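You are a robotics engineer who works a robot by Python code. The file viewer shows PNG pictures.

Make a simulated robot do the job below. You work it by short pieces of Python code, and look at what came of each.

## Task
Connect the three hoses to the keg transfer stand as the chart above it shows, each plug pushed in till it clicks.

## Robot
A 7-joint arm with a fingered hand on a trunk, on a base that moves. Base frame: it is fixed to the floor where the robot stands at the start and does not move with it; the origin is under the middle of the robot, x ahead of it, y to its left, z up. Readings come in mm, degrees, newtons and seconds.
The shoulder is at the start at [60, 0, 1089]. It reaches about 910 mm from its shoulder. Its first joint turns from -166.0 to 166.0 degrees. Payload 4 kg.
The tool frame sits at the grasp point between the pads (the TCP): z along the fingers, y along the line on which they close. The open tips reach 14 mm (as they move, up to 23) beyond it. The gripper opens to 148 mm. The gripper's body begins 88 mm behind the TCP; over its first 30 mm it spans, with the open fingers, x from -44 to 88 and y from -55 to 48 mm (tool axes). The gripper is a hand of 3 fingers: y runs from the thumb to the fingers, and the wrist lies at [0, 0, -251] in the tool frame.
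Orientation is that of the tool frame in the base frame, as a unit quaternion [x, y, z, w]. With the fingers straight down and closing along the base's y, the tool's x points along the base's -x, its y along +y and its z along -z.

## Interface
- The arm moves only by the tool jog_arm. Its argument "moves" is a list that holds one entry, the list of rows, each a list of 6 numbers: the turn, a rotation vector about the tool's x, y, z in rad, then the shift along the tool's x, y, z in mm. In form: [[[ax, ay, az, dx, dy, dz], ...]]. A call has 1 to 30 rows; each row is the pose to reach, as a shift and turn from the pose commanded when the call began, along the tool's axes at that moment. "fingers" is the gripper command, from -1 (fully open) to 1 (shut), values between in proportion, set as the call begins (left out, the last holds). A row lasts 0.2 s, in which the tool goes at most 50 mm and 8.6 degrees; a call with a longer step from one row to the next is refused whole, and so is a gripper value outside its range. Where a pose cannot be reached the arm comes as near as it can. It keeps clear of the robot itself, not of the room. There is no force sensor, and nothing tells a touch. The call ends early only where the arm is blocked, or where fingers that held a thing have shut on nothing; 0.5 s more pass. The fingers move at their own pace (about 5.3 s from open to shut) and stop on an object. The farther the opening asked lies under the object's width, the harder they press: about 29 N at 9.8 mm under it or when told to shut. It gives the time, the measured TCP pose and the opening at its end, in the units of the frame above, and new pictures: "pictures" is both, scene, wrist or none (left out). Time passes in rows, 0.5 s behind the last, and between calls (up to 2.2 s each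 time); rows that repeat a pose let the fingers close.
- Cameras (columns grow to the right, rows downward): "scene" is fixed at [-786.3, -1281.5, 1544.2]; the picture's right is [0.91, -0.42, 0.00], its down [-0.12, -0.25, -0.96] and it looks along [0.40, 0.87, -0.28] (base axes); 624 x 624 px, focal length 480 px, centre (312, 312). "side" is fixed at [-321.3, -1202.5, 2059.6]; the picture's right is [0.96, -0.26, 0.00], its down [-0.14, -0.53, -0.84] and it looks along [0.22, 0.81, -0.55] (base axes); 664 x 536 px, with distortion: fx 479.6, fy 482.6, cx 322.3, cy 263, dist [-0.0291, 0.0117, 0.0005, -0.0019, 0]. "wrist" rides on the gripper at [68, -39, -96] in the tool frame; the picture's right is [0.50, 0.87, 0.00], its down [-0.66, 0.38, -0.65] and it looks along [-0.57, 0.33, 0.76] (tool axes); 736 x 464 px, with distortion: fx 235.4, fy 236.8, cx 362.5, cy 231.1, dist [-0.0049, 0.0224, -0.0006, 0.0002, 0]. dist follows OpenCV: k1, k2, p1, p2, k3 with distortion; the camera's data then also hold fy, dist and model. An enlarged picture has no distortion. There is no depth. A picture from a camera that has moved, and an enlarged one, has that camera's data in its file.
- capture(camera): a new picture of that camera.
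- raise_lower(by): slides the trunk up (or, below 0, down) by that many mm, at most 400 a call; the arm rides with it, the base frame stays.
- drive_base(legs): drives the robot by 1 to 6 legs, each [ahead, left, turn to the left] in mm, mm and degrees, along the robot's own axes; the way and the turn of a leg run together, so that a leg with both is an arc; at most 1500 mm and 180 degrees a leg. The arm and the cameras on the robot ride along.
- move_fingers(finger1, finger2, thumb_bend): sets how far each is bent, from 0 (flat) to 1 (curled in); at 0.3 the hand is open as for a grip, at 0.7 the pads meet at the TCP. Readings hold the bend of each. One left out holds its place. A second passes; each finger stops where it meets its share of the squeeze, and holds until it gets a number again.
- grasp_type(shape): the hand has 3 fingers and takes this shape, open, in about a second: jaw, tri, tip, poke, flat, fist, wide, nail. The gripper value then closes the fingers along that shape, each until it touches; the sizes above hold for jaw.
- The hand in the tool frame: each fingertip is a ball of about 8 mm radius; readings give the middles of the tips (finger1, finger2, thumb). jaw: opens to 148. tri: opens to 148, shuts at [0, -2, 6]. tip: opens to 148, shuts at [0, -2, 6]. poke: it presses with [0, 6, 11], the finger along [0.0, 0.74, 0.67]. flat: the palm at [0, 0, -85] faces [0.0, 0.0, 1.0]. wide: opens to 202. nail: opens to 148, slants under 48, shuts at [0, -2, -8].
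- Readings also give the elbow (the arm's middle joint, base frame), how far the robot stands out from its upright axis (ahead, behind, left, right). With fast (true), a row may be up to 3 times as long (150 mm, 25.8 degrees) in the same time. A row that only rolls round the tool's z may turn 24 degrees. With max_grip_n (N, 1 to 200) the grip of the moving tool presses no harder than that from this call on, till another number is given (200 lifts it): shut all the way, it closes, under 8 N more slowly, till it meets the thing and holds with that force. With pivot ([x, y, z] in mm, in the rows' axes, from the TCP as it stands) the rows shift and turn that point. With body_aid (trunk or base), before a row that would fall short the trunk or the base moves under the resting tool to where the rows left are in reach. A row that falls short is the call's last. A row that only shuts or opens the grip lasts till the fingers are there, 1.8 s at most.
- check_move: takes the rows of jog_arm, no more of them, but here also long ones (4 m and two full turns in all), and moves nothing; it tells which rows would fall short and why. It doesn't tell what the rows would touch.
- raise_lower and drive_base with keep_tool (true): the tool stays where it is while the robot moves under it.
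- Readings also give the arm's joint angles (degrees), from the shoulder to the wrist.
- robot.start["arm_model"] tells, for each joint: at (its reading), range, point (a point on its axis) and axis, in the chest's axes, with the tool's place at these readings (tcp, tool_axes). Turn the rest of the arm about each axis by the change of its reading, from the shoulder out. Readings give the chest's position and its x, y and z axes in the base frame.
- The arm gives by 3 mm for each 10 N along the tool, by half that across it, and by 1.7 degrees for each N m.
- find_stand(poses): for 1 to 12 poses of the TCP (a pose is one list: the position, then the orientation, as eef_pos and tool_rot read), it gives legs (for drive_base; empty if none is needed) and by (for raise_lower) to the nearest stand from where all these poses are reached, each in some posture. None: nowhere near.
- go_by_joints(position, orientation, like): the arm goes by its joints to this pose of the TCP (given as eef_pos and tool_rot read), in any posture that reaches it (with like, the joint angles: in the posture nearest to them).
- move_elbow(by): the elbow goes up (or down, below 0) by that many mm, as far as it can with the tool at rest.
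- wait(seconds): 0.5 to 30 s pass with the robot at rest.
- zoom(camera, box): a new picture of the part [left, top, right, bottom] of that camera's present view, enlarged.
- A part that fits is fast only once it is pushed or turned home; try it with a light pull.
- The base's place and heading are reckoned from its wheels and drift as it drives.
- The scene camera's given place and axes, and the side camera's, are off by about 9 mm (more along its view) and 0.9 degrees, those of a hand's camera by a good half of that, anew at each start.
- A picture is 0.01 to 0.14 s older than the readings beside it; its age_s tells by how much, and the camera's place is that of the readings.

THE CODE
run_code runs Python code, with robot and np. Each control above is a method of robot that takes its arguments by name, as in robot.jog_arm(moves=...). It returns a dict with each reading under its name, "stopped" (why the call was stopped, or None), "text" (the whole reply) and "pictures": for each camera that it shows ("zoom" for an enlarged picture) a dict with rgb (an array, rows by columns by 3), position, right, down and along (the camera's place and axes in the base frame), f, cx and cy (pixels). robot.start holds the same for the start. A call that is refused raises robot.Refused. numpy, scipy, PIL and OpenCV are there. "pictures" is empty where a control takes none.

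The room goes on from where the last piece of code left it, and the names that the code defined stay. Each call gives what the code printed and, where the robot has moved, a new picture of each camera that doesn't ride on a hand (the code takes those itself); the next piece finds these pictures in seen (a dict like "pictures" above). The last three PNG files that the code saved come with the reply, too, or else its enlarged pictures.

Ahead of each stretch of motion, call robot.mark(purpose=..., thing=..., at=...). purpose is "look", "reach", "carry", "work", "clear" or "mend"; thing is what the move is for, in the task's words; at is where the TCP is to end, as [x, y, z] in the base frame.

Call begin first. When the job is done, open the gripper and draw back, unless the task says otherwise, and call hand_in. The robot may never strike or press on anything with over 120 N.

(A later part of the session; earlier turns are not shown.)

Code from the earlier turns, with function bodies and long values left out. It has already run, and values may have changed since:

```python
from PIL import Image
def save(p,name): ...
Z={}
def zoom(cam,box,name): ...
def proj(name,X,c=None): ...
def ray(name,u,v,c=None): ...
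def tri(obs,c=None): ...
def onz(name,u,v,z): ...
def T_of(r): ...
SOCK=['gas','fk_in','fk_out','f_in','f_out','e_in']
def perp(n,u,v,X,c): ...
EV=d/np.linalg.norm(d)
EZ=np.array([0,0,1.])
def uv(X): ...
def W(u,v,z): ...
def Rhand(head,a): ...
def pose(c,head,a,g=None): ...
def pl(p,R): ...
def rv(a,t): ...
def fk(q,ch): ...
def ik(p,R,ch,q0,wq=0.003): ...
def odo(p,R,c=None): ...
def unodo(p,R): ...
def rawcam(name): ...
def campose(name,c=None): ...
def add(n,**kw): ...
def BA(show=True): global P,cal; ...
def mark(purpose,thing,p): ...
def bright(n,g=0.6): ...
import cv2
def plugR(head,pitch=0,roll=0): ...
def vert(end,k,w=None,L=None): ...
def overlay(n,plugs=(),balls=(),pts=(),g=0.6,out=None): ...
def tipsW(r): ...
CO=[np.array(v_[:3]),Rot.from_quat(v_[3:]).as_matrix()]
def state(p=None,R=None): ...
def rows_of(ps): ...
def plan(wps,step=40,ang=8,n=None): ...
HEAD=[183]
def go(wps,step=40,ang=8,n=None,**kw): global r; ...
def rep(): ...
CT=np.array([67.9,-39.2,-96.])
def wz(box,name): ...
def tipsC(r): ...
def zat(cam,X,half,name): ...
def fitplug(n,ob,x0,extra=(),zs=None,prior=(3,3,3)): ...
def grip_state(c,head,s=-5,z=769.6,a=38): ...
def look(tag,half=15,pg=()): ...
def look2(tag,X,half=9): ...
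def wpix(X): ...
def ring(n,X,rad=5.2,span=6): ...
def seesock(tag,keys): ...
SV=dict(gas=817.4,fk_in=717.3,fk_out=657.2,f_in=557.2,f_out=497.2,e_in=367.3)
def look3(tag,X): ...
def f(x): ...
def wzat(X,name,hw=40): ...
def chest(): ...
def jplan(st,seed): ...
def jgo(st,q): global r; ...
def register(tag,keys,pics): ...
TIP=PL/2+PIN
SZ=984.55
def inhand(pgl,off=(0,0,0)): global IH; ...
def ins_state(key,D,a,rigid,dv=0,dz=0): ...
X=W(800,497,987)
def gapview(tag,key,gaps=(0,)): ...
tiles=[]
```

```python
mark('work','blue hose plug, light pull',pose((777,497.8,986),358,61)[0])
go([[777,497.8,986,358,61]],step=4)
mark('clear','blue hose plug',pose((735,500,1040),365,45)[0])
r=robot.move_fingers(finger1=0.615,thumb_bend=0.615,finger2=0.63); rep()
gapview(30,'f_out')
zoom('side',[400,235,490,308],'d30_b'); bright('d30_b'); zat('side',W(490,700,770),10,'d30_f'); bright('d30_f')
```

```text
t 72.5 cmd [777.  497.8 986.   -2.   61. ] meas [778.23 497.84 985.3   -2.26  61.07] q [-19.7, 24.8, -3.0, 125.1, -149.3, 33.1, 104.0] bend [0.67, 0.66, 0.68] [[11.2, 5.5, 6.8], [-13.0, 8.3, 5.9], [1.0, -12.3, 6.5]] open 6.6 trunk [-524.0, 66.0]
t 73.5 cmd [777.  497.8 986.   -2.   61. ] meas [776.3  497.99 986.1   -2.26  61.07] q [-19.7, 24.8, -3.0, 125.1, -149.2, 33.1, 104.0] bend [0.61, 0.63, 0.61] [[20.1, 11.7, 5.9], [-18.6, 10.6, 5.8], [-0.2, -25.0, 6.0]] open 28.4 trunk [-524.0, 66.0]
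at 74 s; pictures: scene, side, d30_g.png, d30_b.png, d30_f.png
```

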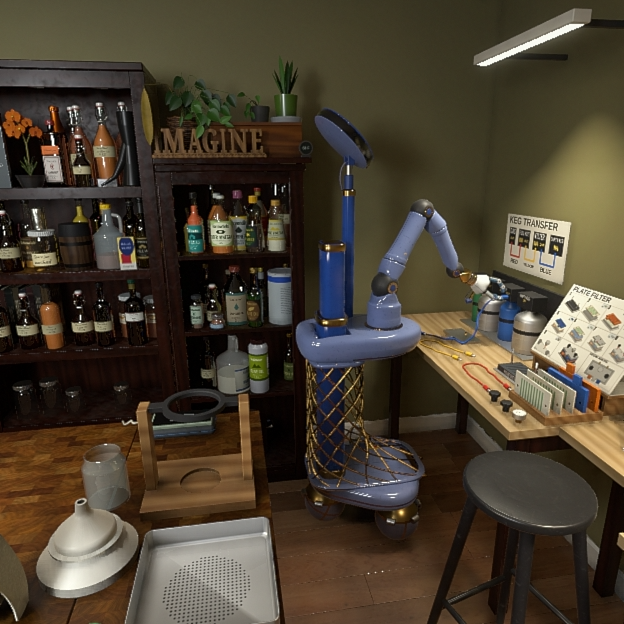

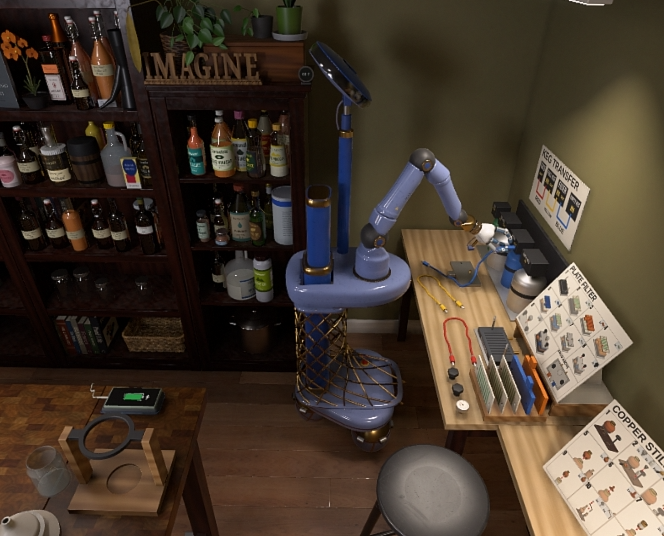

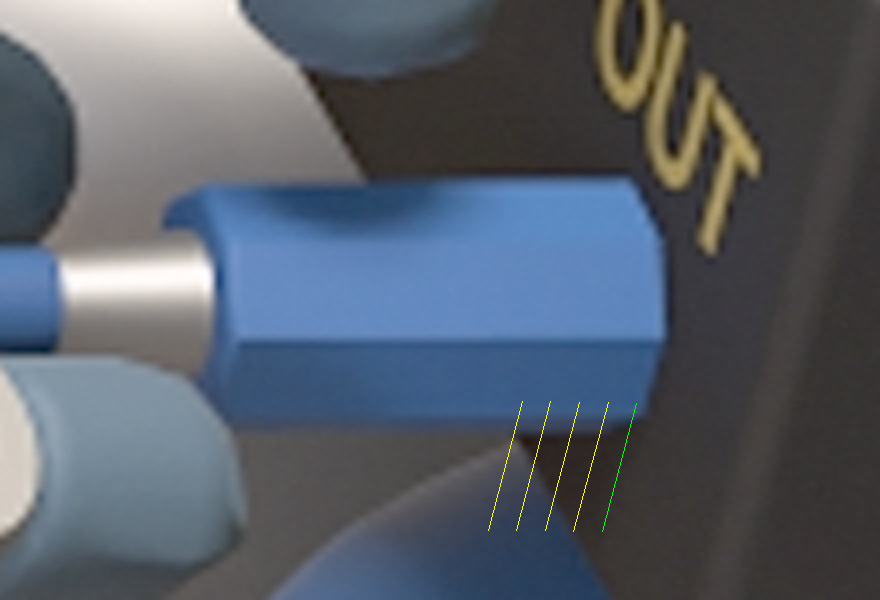

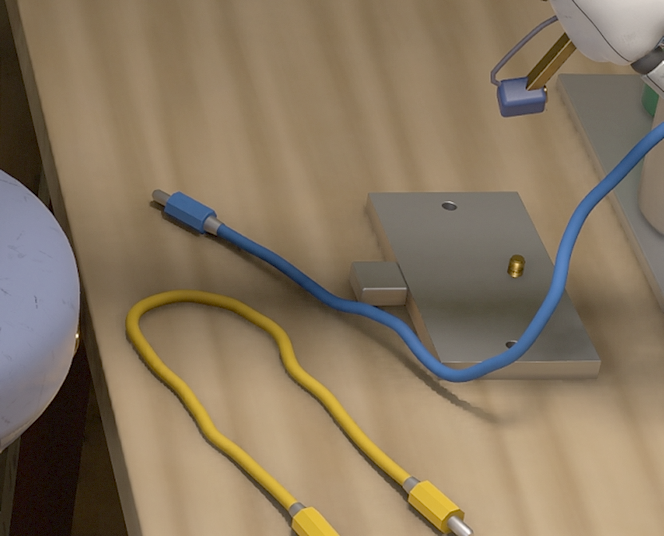

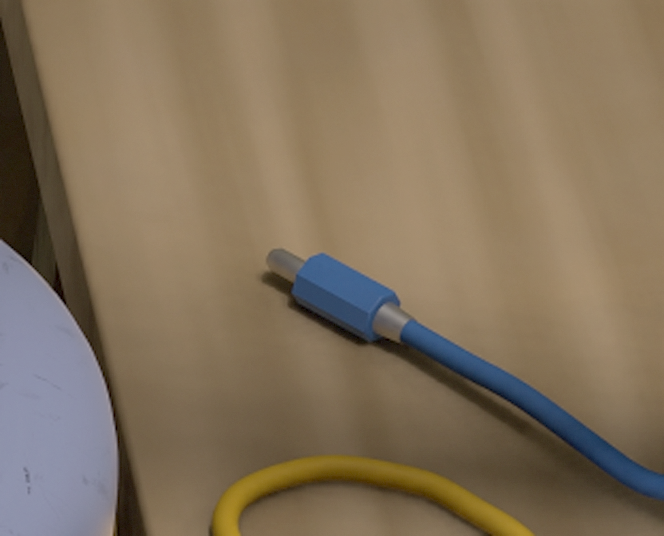

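```python
ZP=769.3
def plug_on_table(n,tip,tail):
    a=uv(onz(n,*tip,ZP)); b=uv(onz(n,*tail,ZP)); d=a-b; print('len',np.linalg.norm(d)); h=np.degrees(np.arctan2(d[1],d[0])); c=b+d*24.5/57; print(c,h); return c,h
cF,hF=plug_on_table('d30_f',(270,256),(407,330))
g=grip_state(cF,hF,s=-7,a=33)
for seed in ([-40,55,0,90,30,60,165],[-40,55,0,90,-150,-60,0],[-40,55,0,90,30,60,-165]):
    print(ik(*unodo(*pose(g[:3],g[3],g[4])),chest(),np.array(seed,float)))
pre=grip_state(cF,hF+360,s=-22,z=815,a=33)
wps=[[755,499,1025,360,55],[690,550,1040,395,42],[580,630,940,460,34],pre]
ps,sts=plan(wps); print(len(ps)); q=np.array(r['joint angles'])
for p,R in ps[1::3]:
    q,e=ik(*unodo(p,R),chest(),q); print(q.round(0),round(e,1),uv(fk(q,chest())[2][3]).round(0))
print(robot.check_move(moves=[rows_of(ps)])['text'])
```

```text
len 55.90737965615473
[494.95 682.95 769.3 ] 131.7417361575549
(array([-23.84,  49.14,   1.69, 111.11,  49.07,  41.7 , 149.68]), np.float64(0.000319763073837202))
(array([ -21.77,   49.22,    4.15,  111.11, -133.22,  -40.5 ,  -28.69]), np.float64(0.00039907316729627))
(array([   4.42,   57.14,   36.48,  111.12,    1.23,   30.64, -172.  ]), np.float64(0.0007825645782322564))
22
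[ -20.   16.   -4.  125. -139.   20.   91.] 0.0 [ 326.  435. 1403.]
[-10.   9.   2. 125. -92.  -3.  29.] 0.0 [ 292.  411. 1416.]
[ -10.    8.   -1.  122. -122.  -24.   41.] 0.0 [ 289.  408. 1417.]
[  -8.   12.    0.  119. -126.  -37.   27.] 0.0 [ 308.  409. 1412.]
[  -9.   18.    2.  117. -130.  -45.   12.] 0.0 [ 343.  416. 1398.]
[ -12.   26.    3.  115. -134.  -49.   -2.] 0.0 [ 381.  432. 1377.]
[ -17.   38.    4.  113. -137.  -46.  -18.] 0.0 [ 430.  464. 1333.]
every row is in reach
fingertips at the last pose, as now bent (base frame): [[658.0, 479.0, 813.0], [665.0, 513.0, 831.0], [697.0, 497.0, 813.0]]
at 74 s; pictures: scene, side
```

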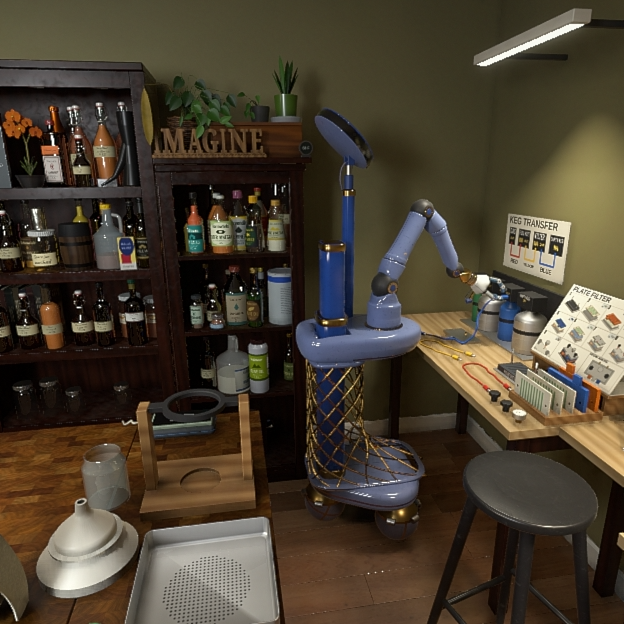

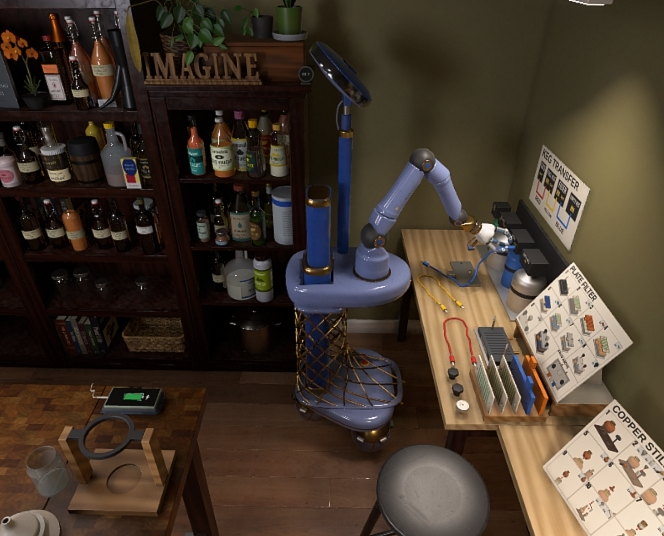

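```python
mark('reach','second blue hose plug',pose(g[:3],g[3],g[4])[0])
go(wps)
wzat(W(*cF),'w31_a',60); print(uv(Z['w31_a']['read'][0]-Z['w31_a']['position']))
```

```text
t 78.3 cmd [509.6  666.53 815.   131.74  33.  ] meas [509.38 666.65 813.6  132.09  33.  ] q [-13.3, 43.8, 12.3, 111.5, -145.6, -42.5, -18.0] bend [0.61, 0.63, 0.61] [[20.1, 11.7, 5.9], [-18.6, 10.6, 5.8], [-0.2, -25.0, 6.0]] open 27.9 trunk [-524.0, 66.0]
[-1.5   0.12 -0.81]
at 78 s; pictures: scene, side, w31_a.png
```

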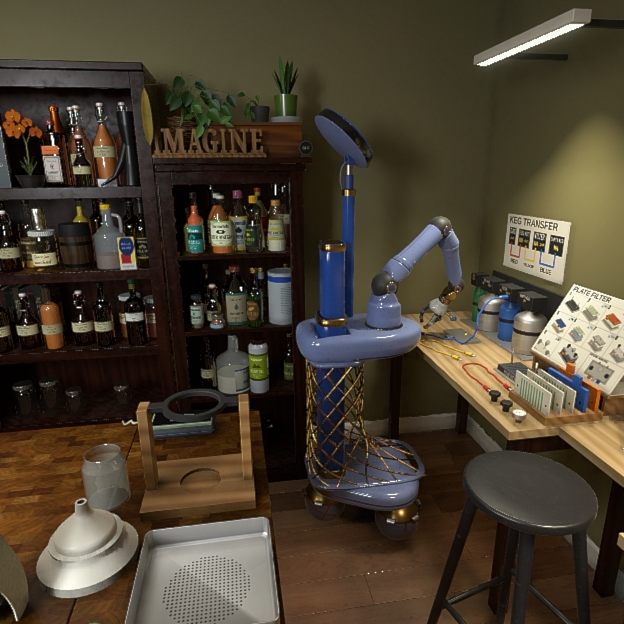

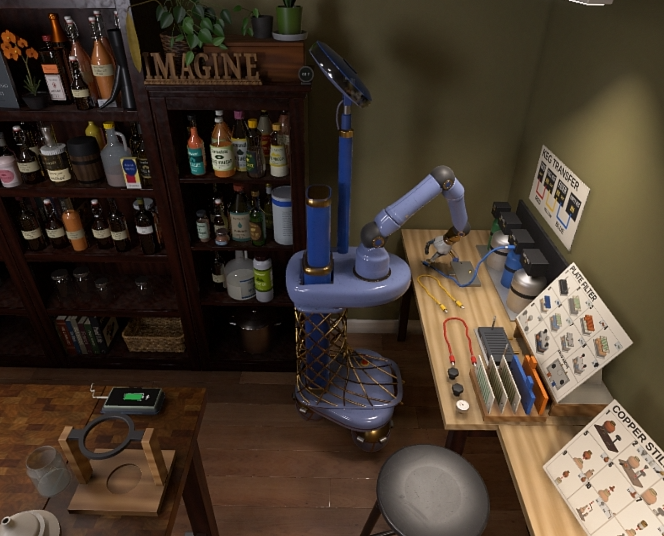

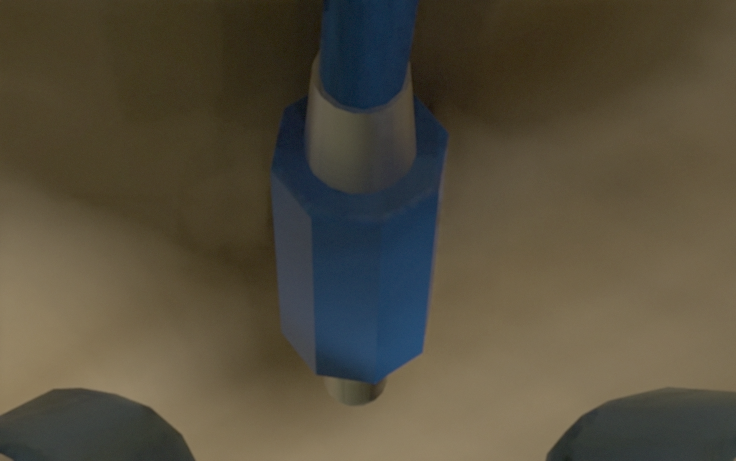

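```python
def ob10(*q): return [(e,k,*p) for (e,k),p in zip([(-1,2),(-1,1),(-1,3),(-1,0),(-1,4),(-1,-1),(1,2),(1,1),(1,3),(1,0)],q) if p is not None]
ob=ob10((311,216),(380,224),(271,170),(438,191),(284,109),(448,133),(317,374),(376,383),(281,331),(423,351))
Z['w31_a']['position']=CO[0]+CO[1]@CT+W(-0.5,0,-0.7)
pg=[fitplug('w31_a',ob,[*cF,hF,0,0],extra=[('d30_f',TIP,271,257,3),('d30_f',0,345,297,2)])]
overlay('w31_a',pg); overlay('d30_f',pg)
```

```text
plug [494.83 684.49 768.92 131.61  -0.6    8.9 ] tip [473.08 708.97 768.58] rms 0.62
at 78 s; pictures: w31_a.png, d30_f.png
```

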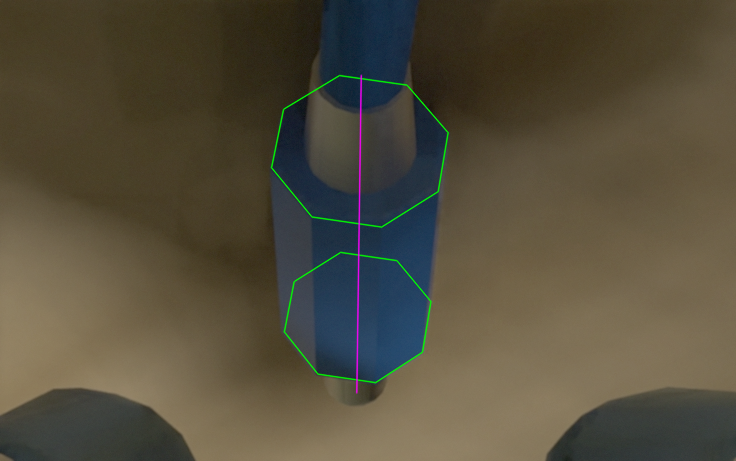

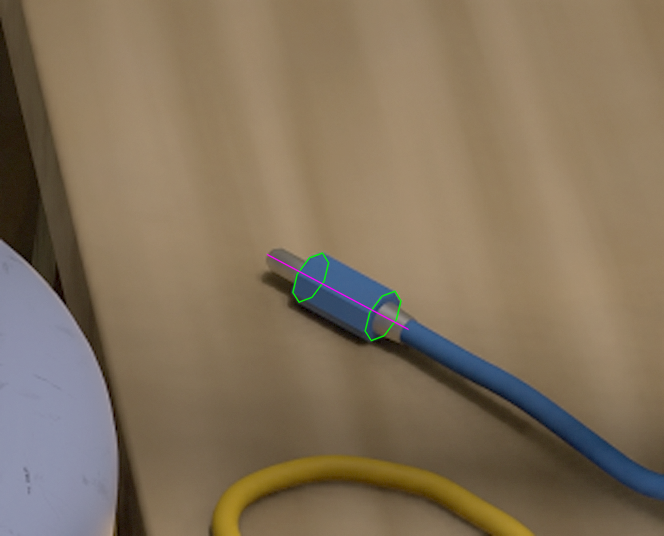

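```python
def pick(c,head,tag,thing,s=-7.5,a=35,z=769.4):
    head+=360*round((HEAD[0]-head)/360); g=grip_state(c,head,s=s,z=z,a=a); mid=grip_state(c,head,s=s-3,z=z+15,a=a)
    mark('reach',thing,pose(g[:3],g[3],g[4])[0]); go([mid,g],step=16)
    global r
    r=robot.move_fingers(finger1=0.7,thumb_bend=0.7,finger2=0.675); rep()
    wz([335,150,405,240],'w%s_a'%tag); overlay('w%s_a'%tag,[],tipsC(r)); return g
g=pick((495.1,684.5),131.6,32,'second blue hose plug')
```

```text
t 79.6 cmd [500.08 678.89 769.4  131.6   35.  ] meas [502.67 678.84 770.76 131.68  34.82] q [-12.9, 51.2, 14.0, 109.9, -142.7, -38.0, -22.2] bend [0.61, 0.63, 0.61] [[21.5, 12.3, 5.4], [-18.6, 10.6, 5.8], [-0.1, -23.4, 4.9]] open 26.7 trunk [-524.0, 66.0]
t 80.8 cmd [500.08 678.89 769.4  131.6   35.  ] meas [501.16 680.05 771.76 131.68  34.82] q [-12.9, 51.0, 14.0, 110.0, -142.7, -38.0, -22.1] bend [0.63, 0.69, 0.69] [[16.1, 9.1, 7.2], [-9.9, 5.1, 5.4], [0.0, -15.9, 8.4]] open 14.7 trunk [-524.0, 66.0]
at 81 s; pictures: scene, side, w32_a.png
```

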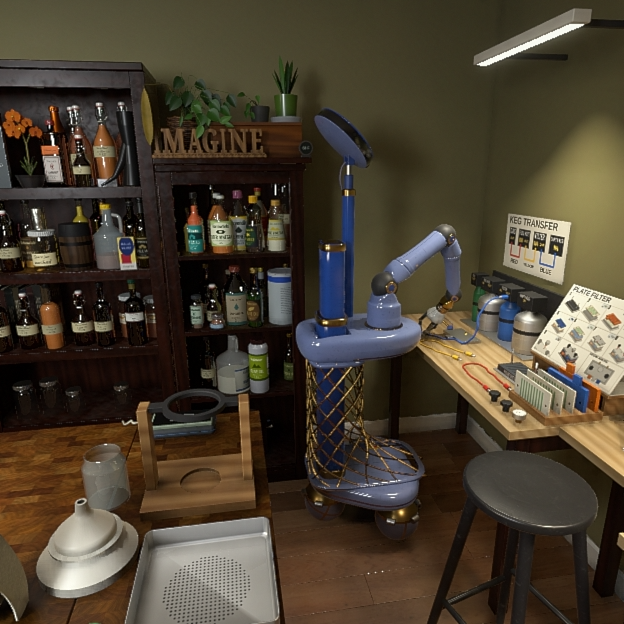

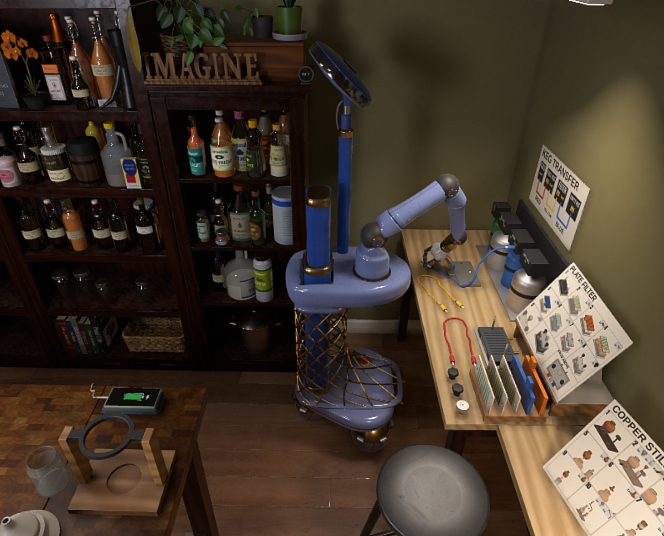

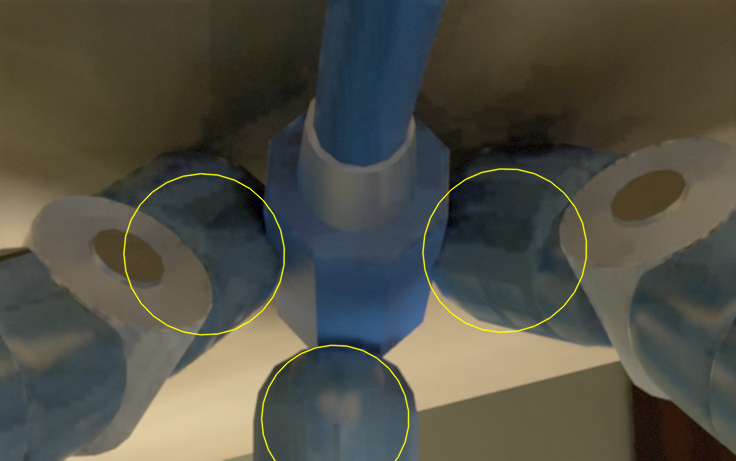

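```python
r=robot.move_fingers(finger1=0.7); rep()
wz([335,150,405,240],'w33_a'); overlay('w33_a',[],tipsC(r))
```

```text
t 81.7 cmd [500.08 678.89 769.4  131.6   35.  ] meas [501.66 678.45 772.55 131.72  34.88] q [-12.8, 51.0, 14.1, 110.1, -142.6, -38.0, -22.3] bend [0.65, 0.66, 0.69] [[11.7, 9.6, 9.2], [-12.7, 6.3, 6.9], [0.0, -15.9, 8.4]] open 13.5 trunk [-524.0, 66.0]
at 82 s; pictures: scene, side, w33_a.png
```

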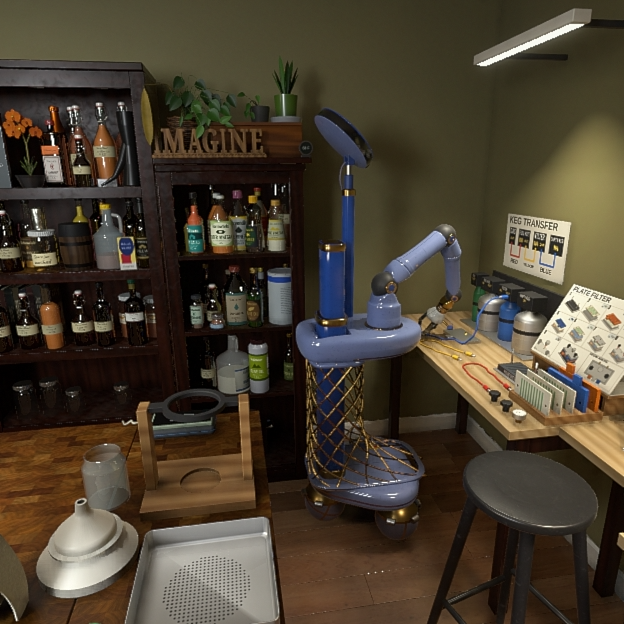

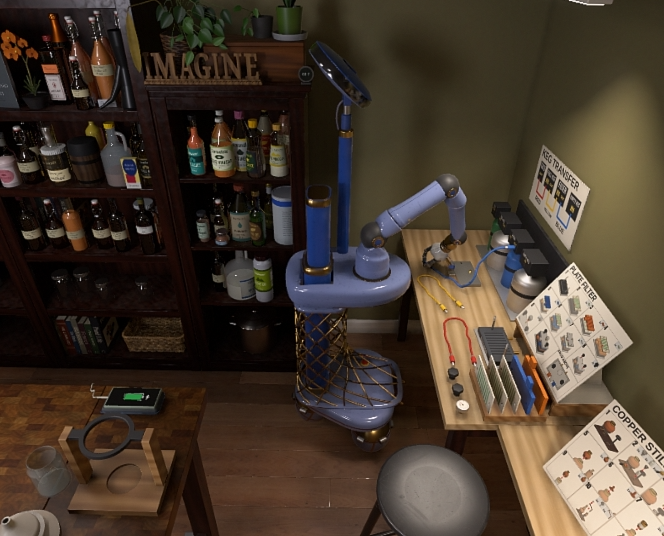

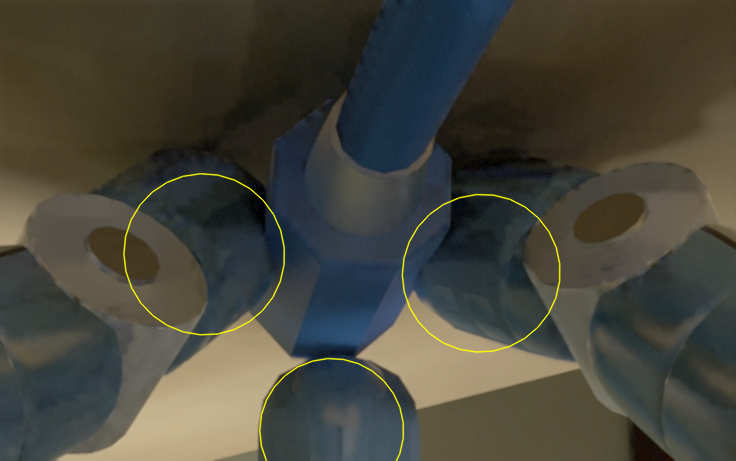

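```python
st=[760,367.3,989.5,362,35]; mark('carry','second blue hose plug to EMPTY KEG IN',pose(st[:3],st[3],st[4])[0])
wps=[[502,676,800,491,35],[520,640,890,478,35],[575,530,1000,435,36],[660,395,1015,382,36],st]
ps,_=plan(wps,step=36); t=robot.check_move(moves=[rows_of(ps)])['text']; print(len(ps),t)
assert t.startswith('every')
go(wps,step=36)
X=W(800,367,987); look3(34,X); zoom('scene',[440,260,550,370],'s34_b'); bright('s34_b'); bright('w34_d'); bright('d34_c')
```

```text
21 every row is in reach
fingertips at the last pose, as now bent (base frame): [[837.0, 144.0, 988.0], [848.0, 126.0, 1002.0], [828.0, 117.0, 988.0]]
t 86.8 cmd [760.  367.3 989.5   2.   35. ] meas [760.63 365.83 989.83   1.92  35.23] q [-8.3, 21.0, -15.9, 111.5, -142.7, -16.0, 80.1] bend [0.63, 0.67, 0.7] [[16.2, 8.9, 9.7], [-11.9, 6.8, 6.4], [0.3, -14.5, 11.9]] open 13.6 trunk [-524.0, 66.0]
at 88 s; pictures: scene, side, s34_b.png, w34_d.png, d34_c.png
```

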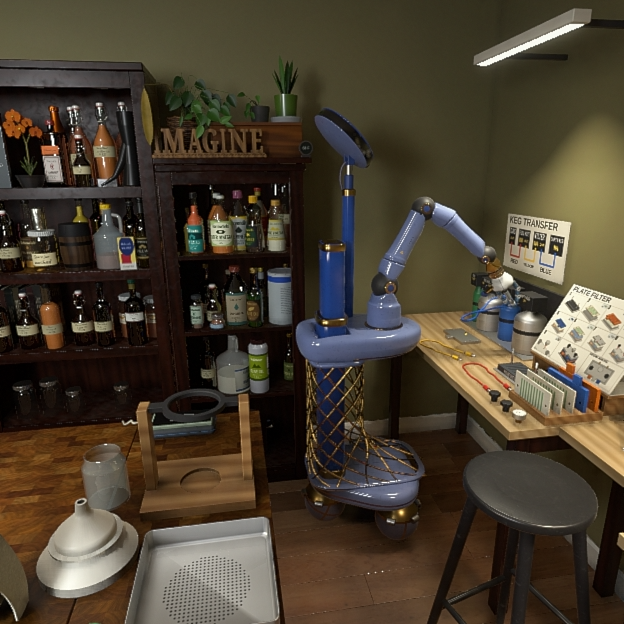

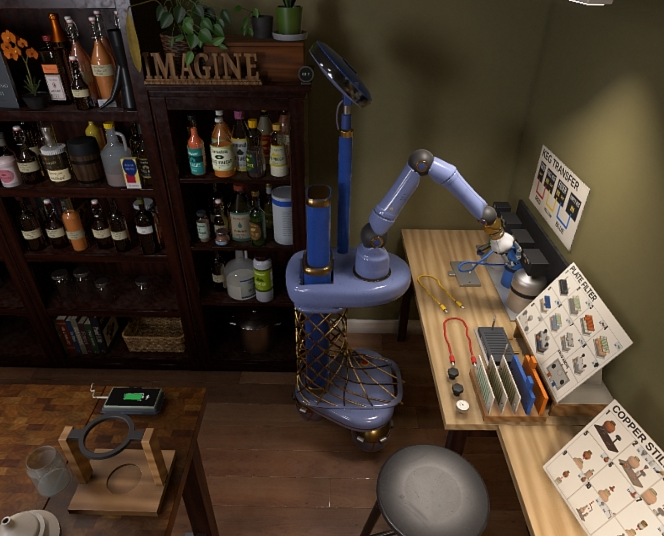

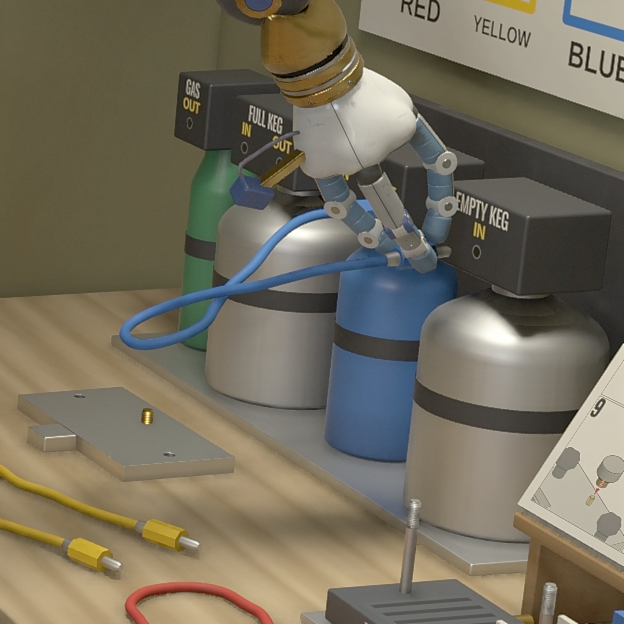

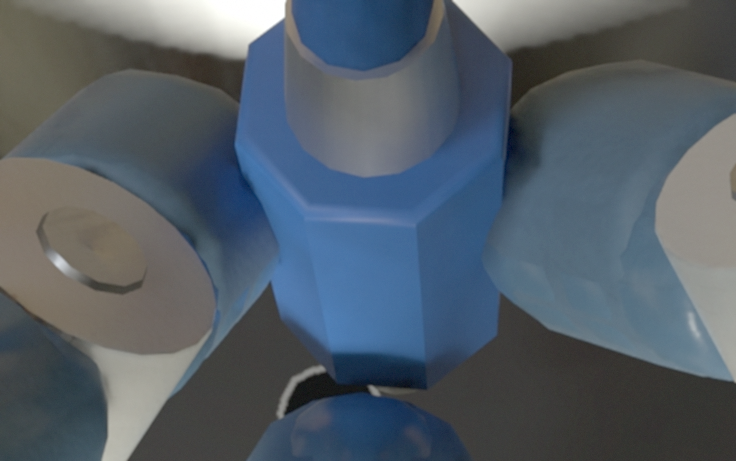

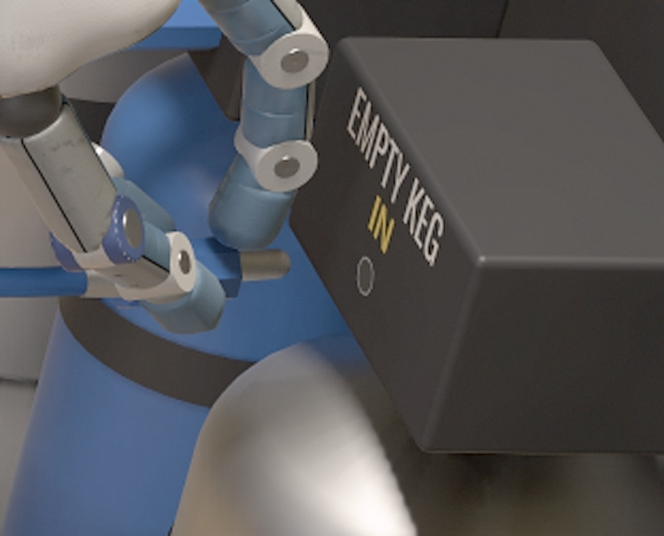

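```python
SU=816.2
for k in SOCK: P[k]=W(SU,SV[k],SZ)
off=register(34,['f_in','fk_out','fk_in'],['w34_d'])
bright('s34_c'); zoom('side',[445,235,535,308],'d34_b'); bright('d34_b')
w=robot.capture(camera='wrist'); save(w['pictures']['wrist'],'c.png')
```

```text
f_in score,dv,dz [33.48 -0.5  -0.5 ]
hand offset [-0.18  0.28  0.51] [ 0.07  0.11 -0.15  0.23  0.43]
at 88 s; pictures: s34_c.png, d34_b.png, c.png
```

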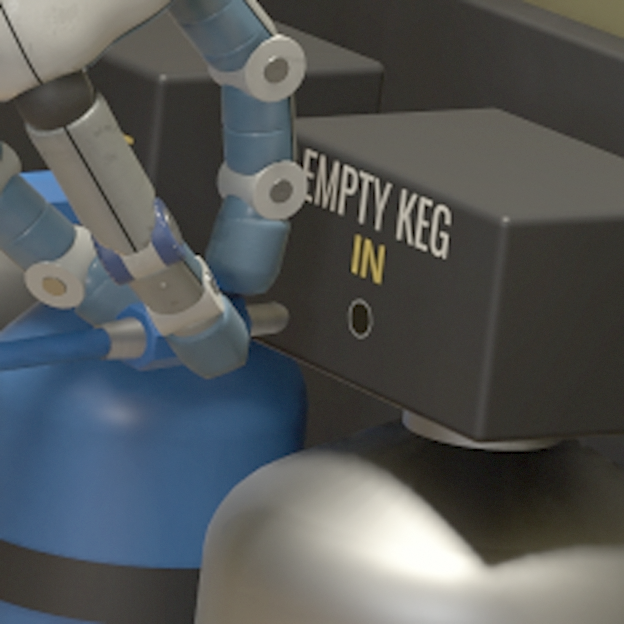

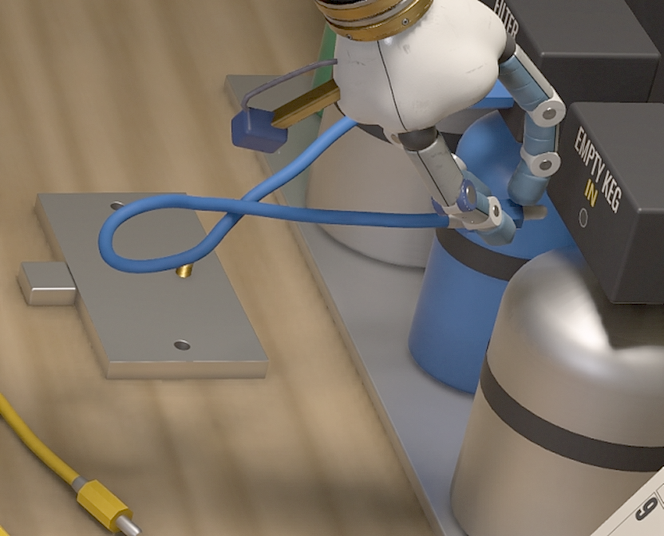

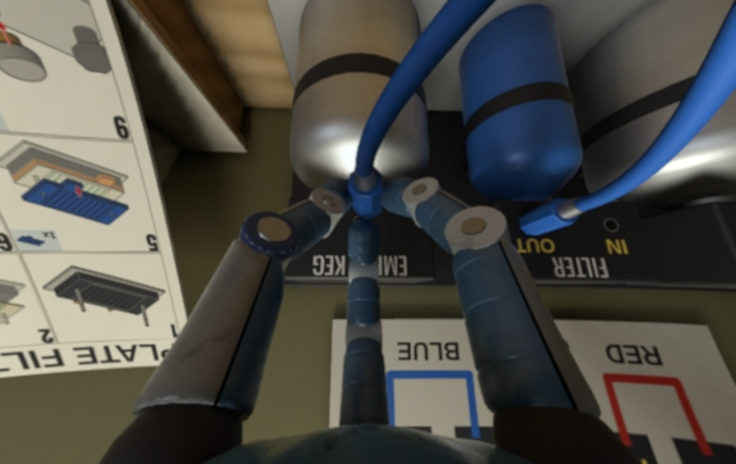

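```python
print('loop end',uv(tri([('d34_b',104,243),('s34_b',125,333)])),'cross',uv(tri([('d34_b',240,207),('s34_b',228,290)])))
ob=ob10((305,214),(417,218),(235,143),(504,157),(248,46),(512,60),(336,382),(427,389),(279,317),(498,333))
pg=[fitplug('w34_d',ob,[765,367,985,363,0,5],extra=[('d34_c',TIP,290,263,1.),('s34_c',TIP,286,317,1.)])]
for n in ['w34_d','d34_c','s34_c']: overlay(n,pg,pts=[P['e_in']]+[P['e_in']+5.2*(np.cos(t)*EV+np.sin(t)*EZ) for t in np.arange(0,6.28,.52)])
inhand(pg[0],off); print(ring('d34_c',P['e_in'])[0]-proj('d34_c',P['e_in']),ring('s34_c',P['e_in'])[0]-proj('s34_c',P['e_in']))
```

```text
loop end [580.77 447.94 909.08] cross [650.01 428.12 946.9 ]
plug [764.9  368.89 984.48 365.61   1.98   5.07] tip [797.47 372.09 985.61] rms 1.42
pinch on plug [-1.57  0.    1.83] phi 32.94500831624226
[-0.57  1.34] [-1.21  0.6 ]
at 88 s; pictures: w34_d.png, d34_c.png, s34_c.png
```

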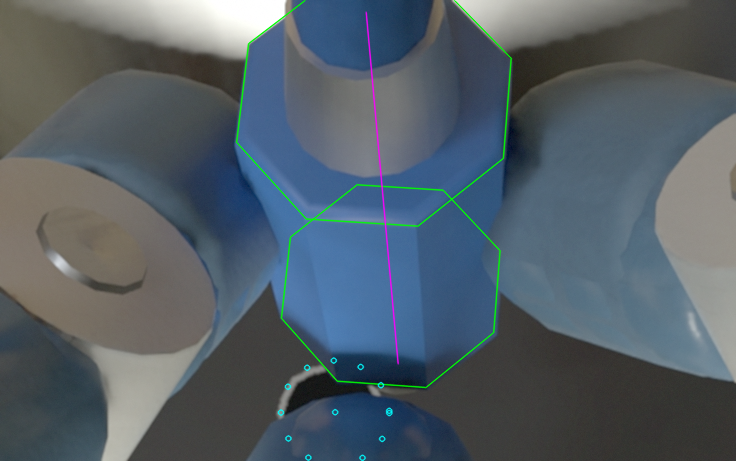

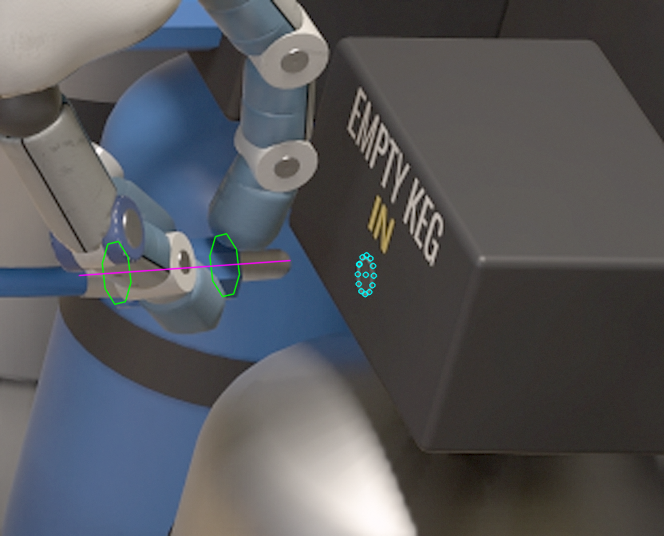

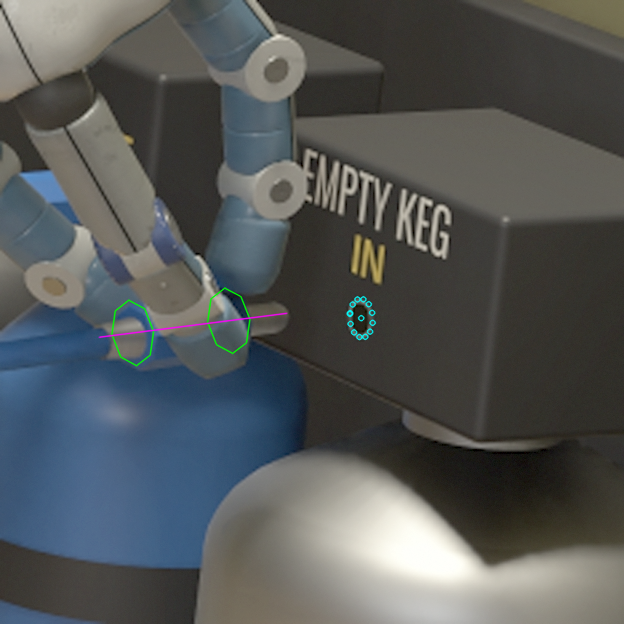

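```python
KEY='e_in'; OFF=np.r_[off*0.6,0,0]; COR=dict(dv=-0.3,dz=0.3)
def pst(s): return pose(s[:3],s[3],s[4])[0]
mark('work','second blue hose plug into EMPTY KEG IN',pst(ins_state(KEY,14,52,False)))
go([ins_state(KEY,-5,35.5,True,**COR)-OFF,ins_state(KEY,4.5,35.5,True,**COR)-OFF],step=3.5,ang=2)
look3(35,X)
```

```text
t 89.3 cmd [782.86 366.03 988.62  -3.61  35.5 ] meas [783.29 365.33 988.71  -3.51  35.42] q [-16.5, 25.1, -24.3, 107.0, -145.5, -16.7, 90.7] bend [0.63, 0.67, 0.7] [[16.2, 8.9, 9.7], [-11.9, 6.8, 6.4], [0.3, -14.5, 11.9]] open 13.6 trunk [-524.0, 66.0]
at 89 s; pictures: scene, side, w35_d.png, d35_c.png, s35_c.png
```

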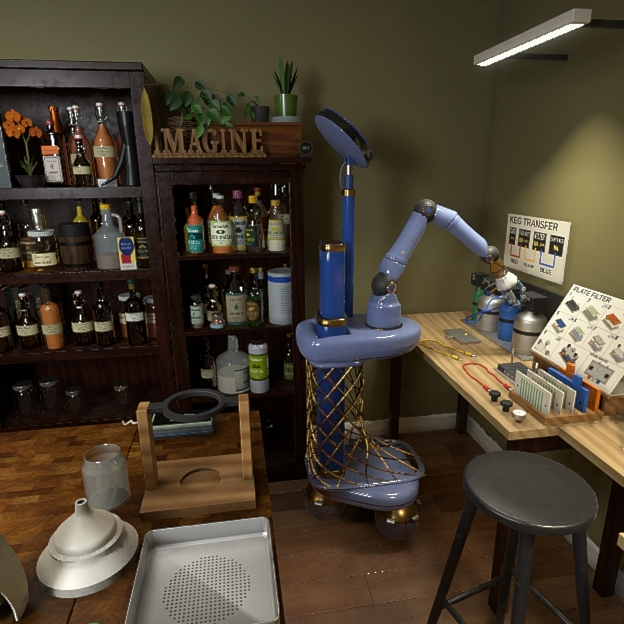

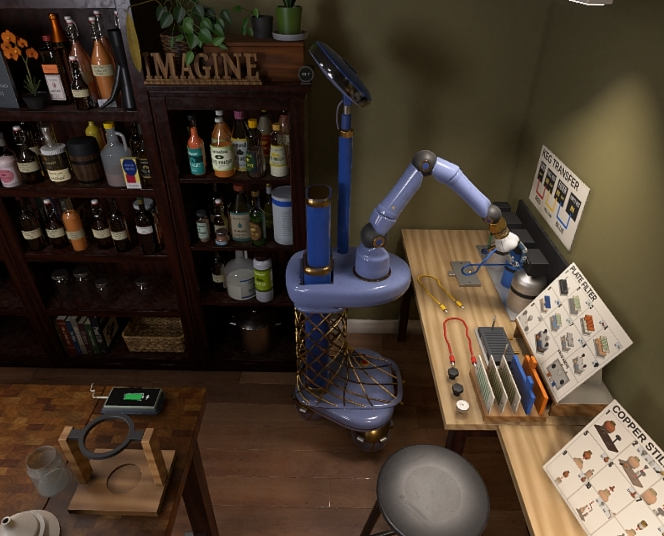

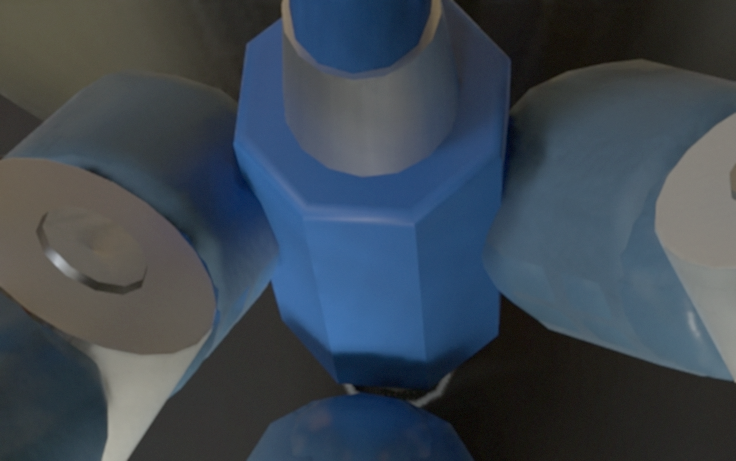

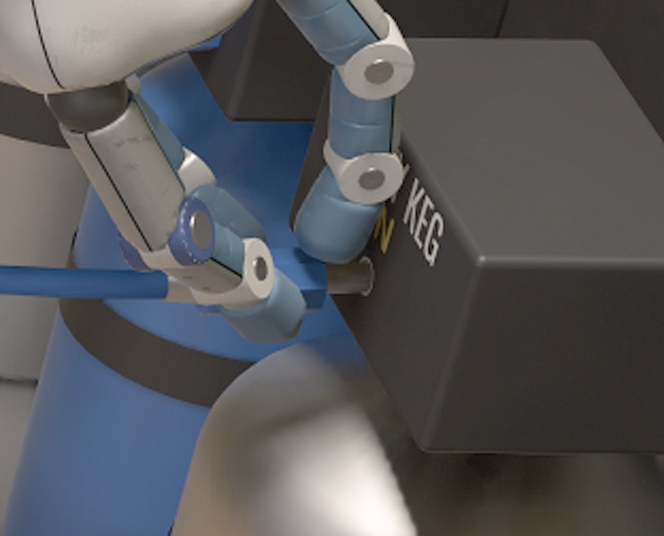

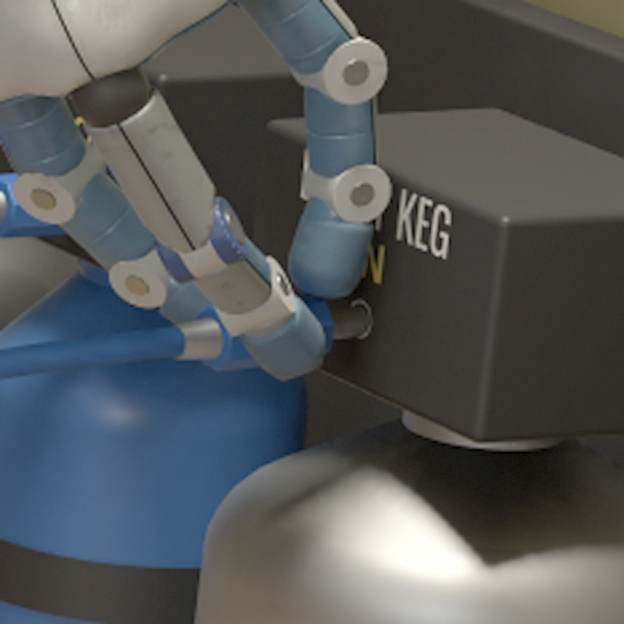

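```python
COR=dict(dv=0.2,dz=0.6)
go([ins_state(KEY,D,a,False,**COR)-OFF for D,a in ((8,44),(11.5,53),(17.5,54))],step=2.5,ang=3)
look3(36,X); gapview(36,KEY); bright('w36_d'); bright('s36_c')
```

```text
t 91.6 cmd [794.89 366.77 989.09  -5.23  54.  ] meas [793.66 366.17 991.11  -5.44  53.75] q [24.5, 25.1, 26.6, 120.3, -148.2, 20.7, 84.0] bend [0.63, 0.67, 0.7] [[17.0, 6.8, 10.5], [-11.9, 6.8, 6.4], [0.3, -14.5, 11.9]] open 13.4 trunk [-524.0, 66.0]
at 92 s; pictures: scene, side, d36_g.png, w36_d.png, s36_c.png
```

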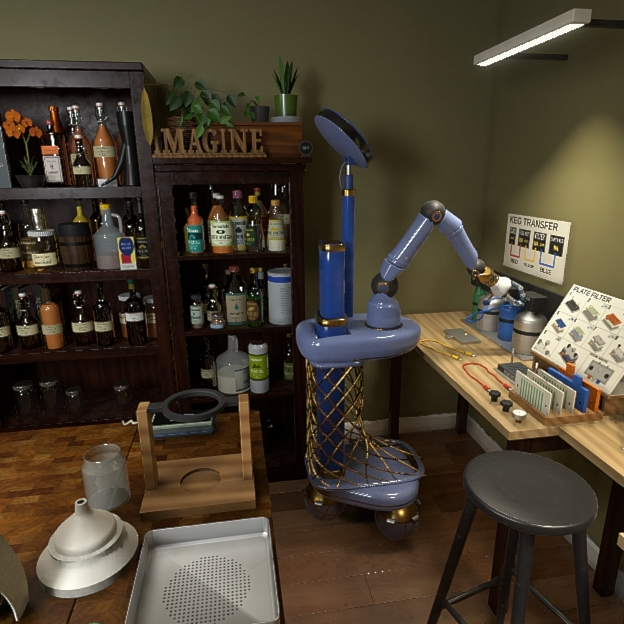

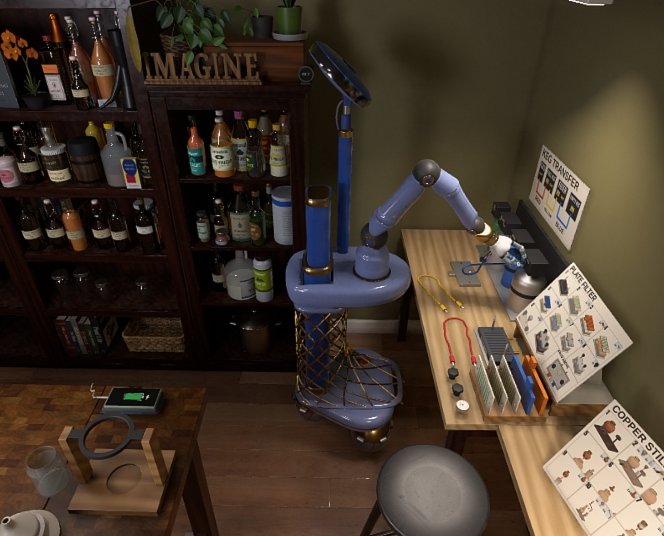

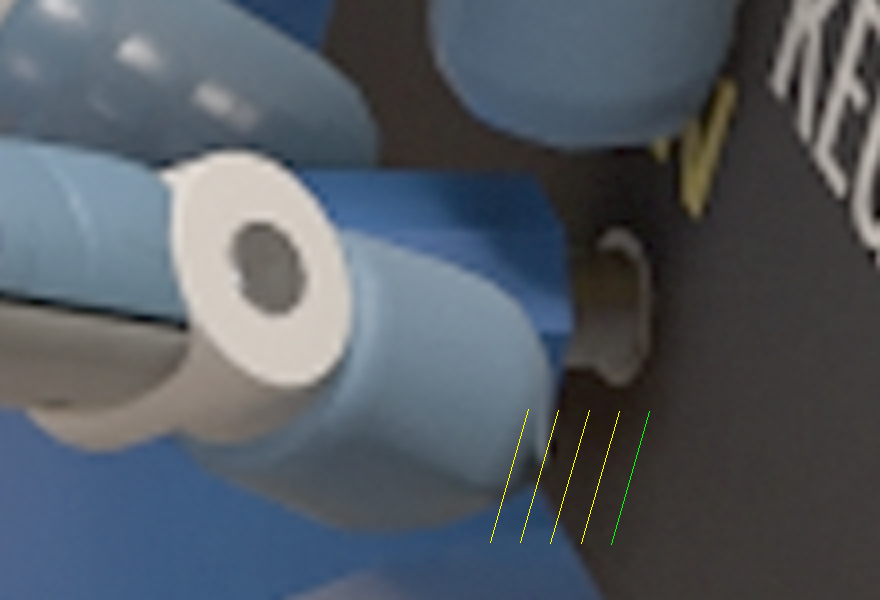

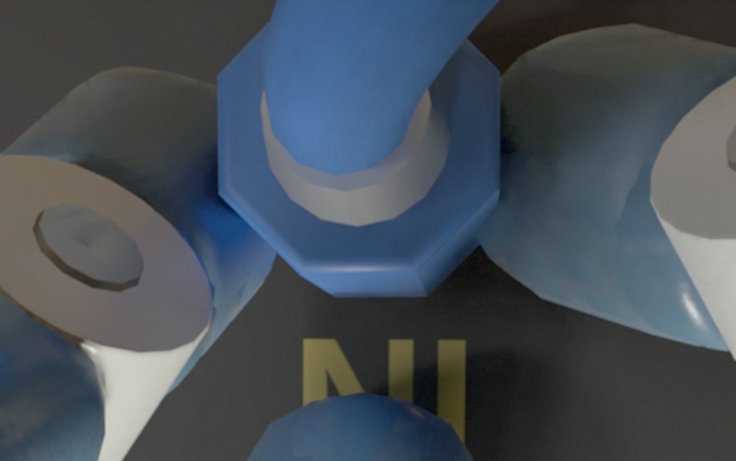

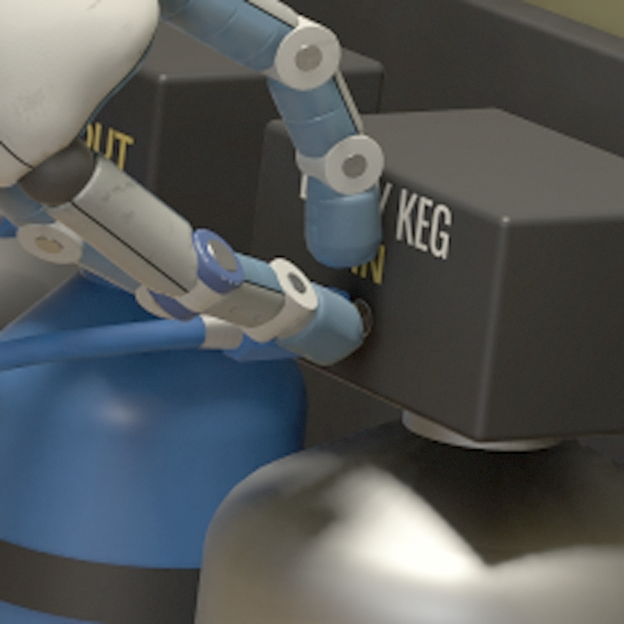

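```python
def behind(key,a=54,u=767.5,dv=0.3,z=983.8):
    global r,PS
    PS=[u,SV[key]+dv,z,-1+360*round(HEAD[0]/360),a]
    r=robot.move_fingers(finger1=0.62,thumb_bend=0.62)
    go([PS],step=9)
    r=robot.move_fingers(finger1=0.685,thumb_bend=0.685,finger2=0.63); rep()
mark('work','second blue hose plug, press till it clicks',pose((780,SV[KEY],984),0,54)[0])
behind(KEY); look3(37,X)
```

```text
t 94.2 cmd [767.5 367.6 983.8  -1.   54. ] meas [767.84 368.01 984.51  -1.09  53.91] q [36.9, 25.0, 37.7, 125.8, -157.8, 22.2, 86.5] bend [0.62, 0.67, 0.63] [[19.1, 9.6, 7.8], [-11.3, 7.1, 5.9], [-0.3, -24.9, 8.0]] open 24.5 trunk [-524.0, 66.0]
t 95.5 cmd [767.5 367.6 983.8  -1.   54. ] meas [767.8  367.79 984.51  -1.09  53.91] q [36.9, 25.0, 37.7, 125.8, -157.8, 22.1, 86.5] bend [0.67, 0.63, 0.68] [[10.9, 7.4, 5.9], [-17.7, 9.6, 6.1], [-0.1, -11.2, 6.1]] open 6.3 trunk [-524.0, 66.0]
at 95 s; pictures: scene, side, w37_d.png, d37_c.png, s37_c.png
```

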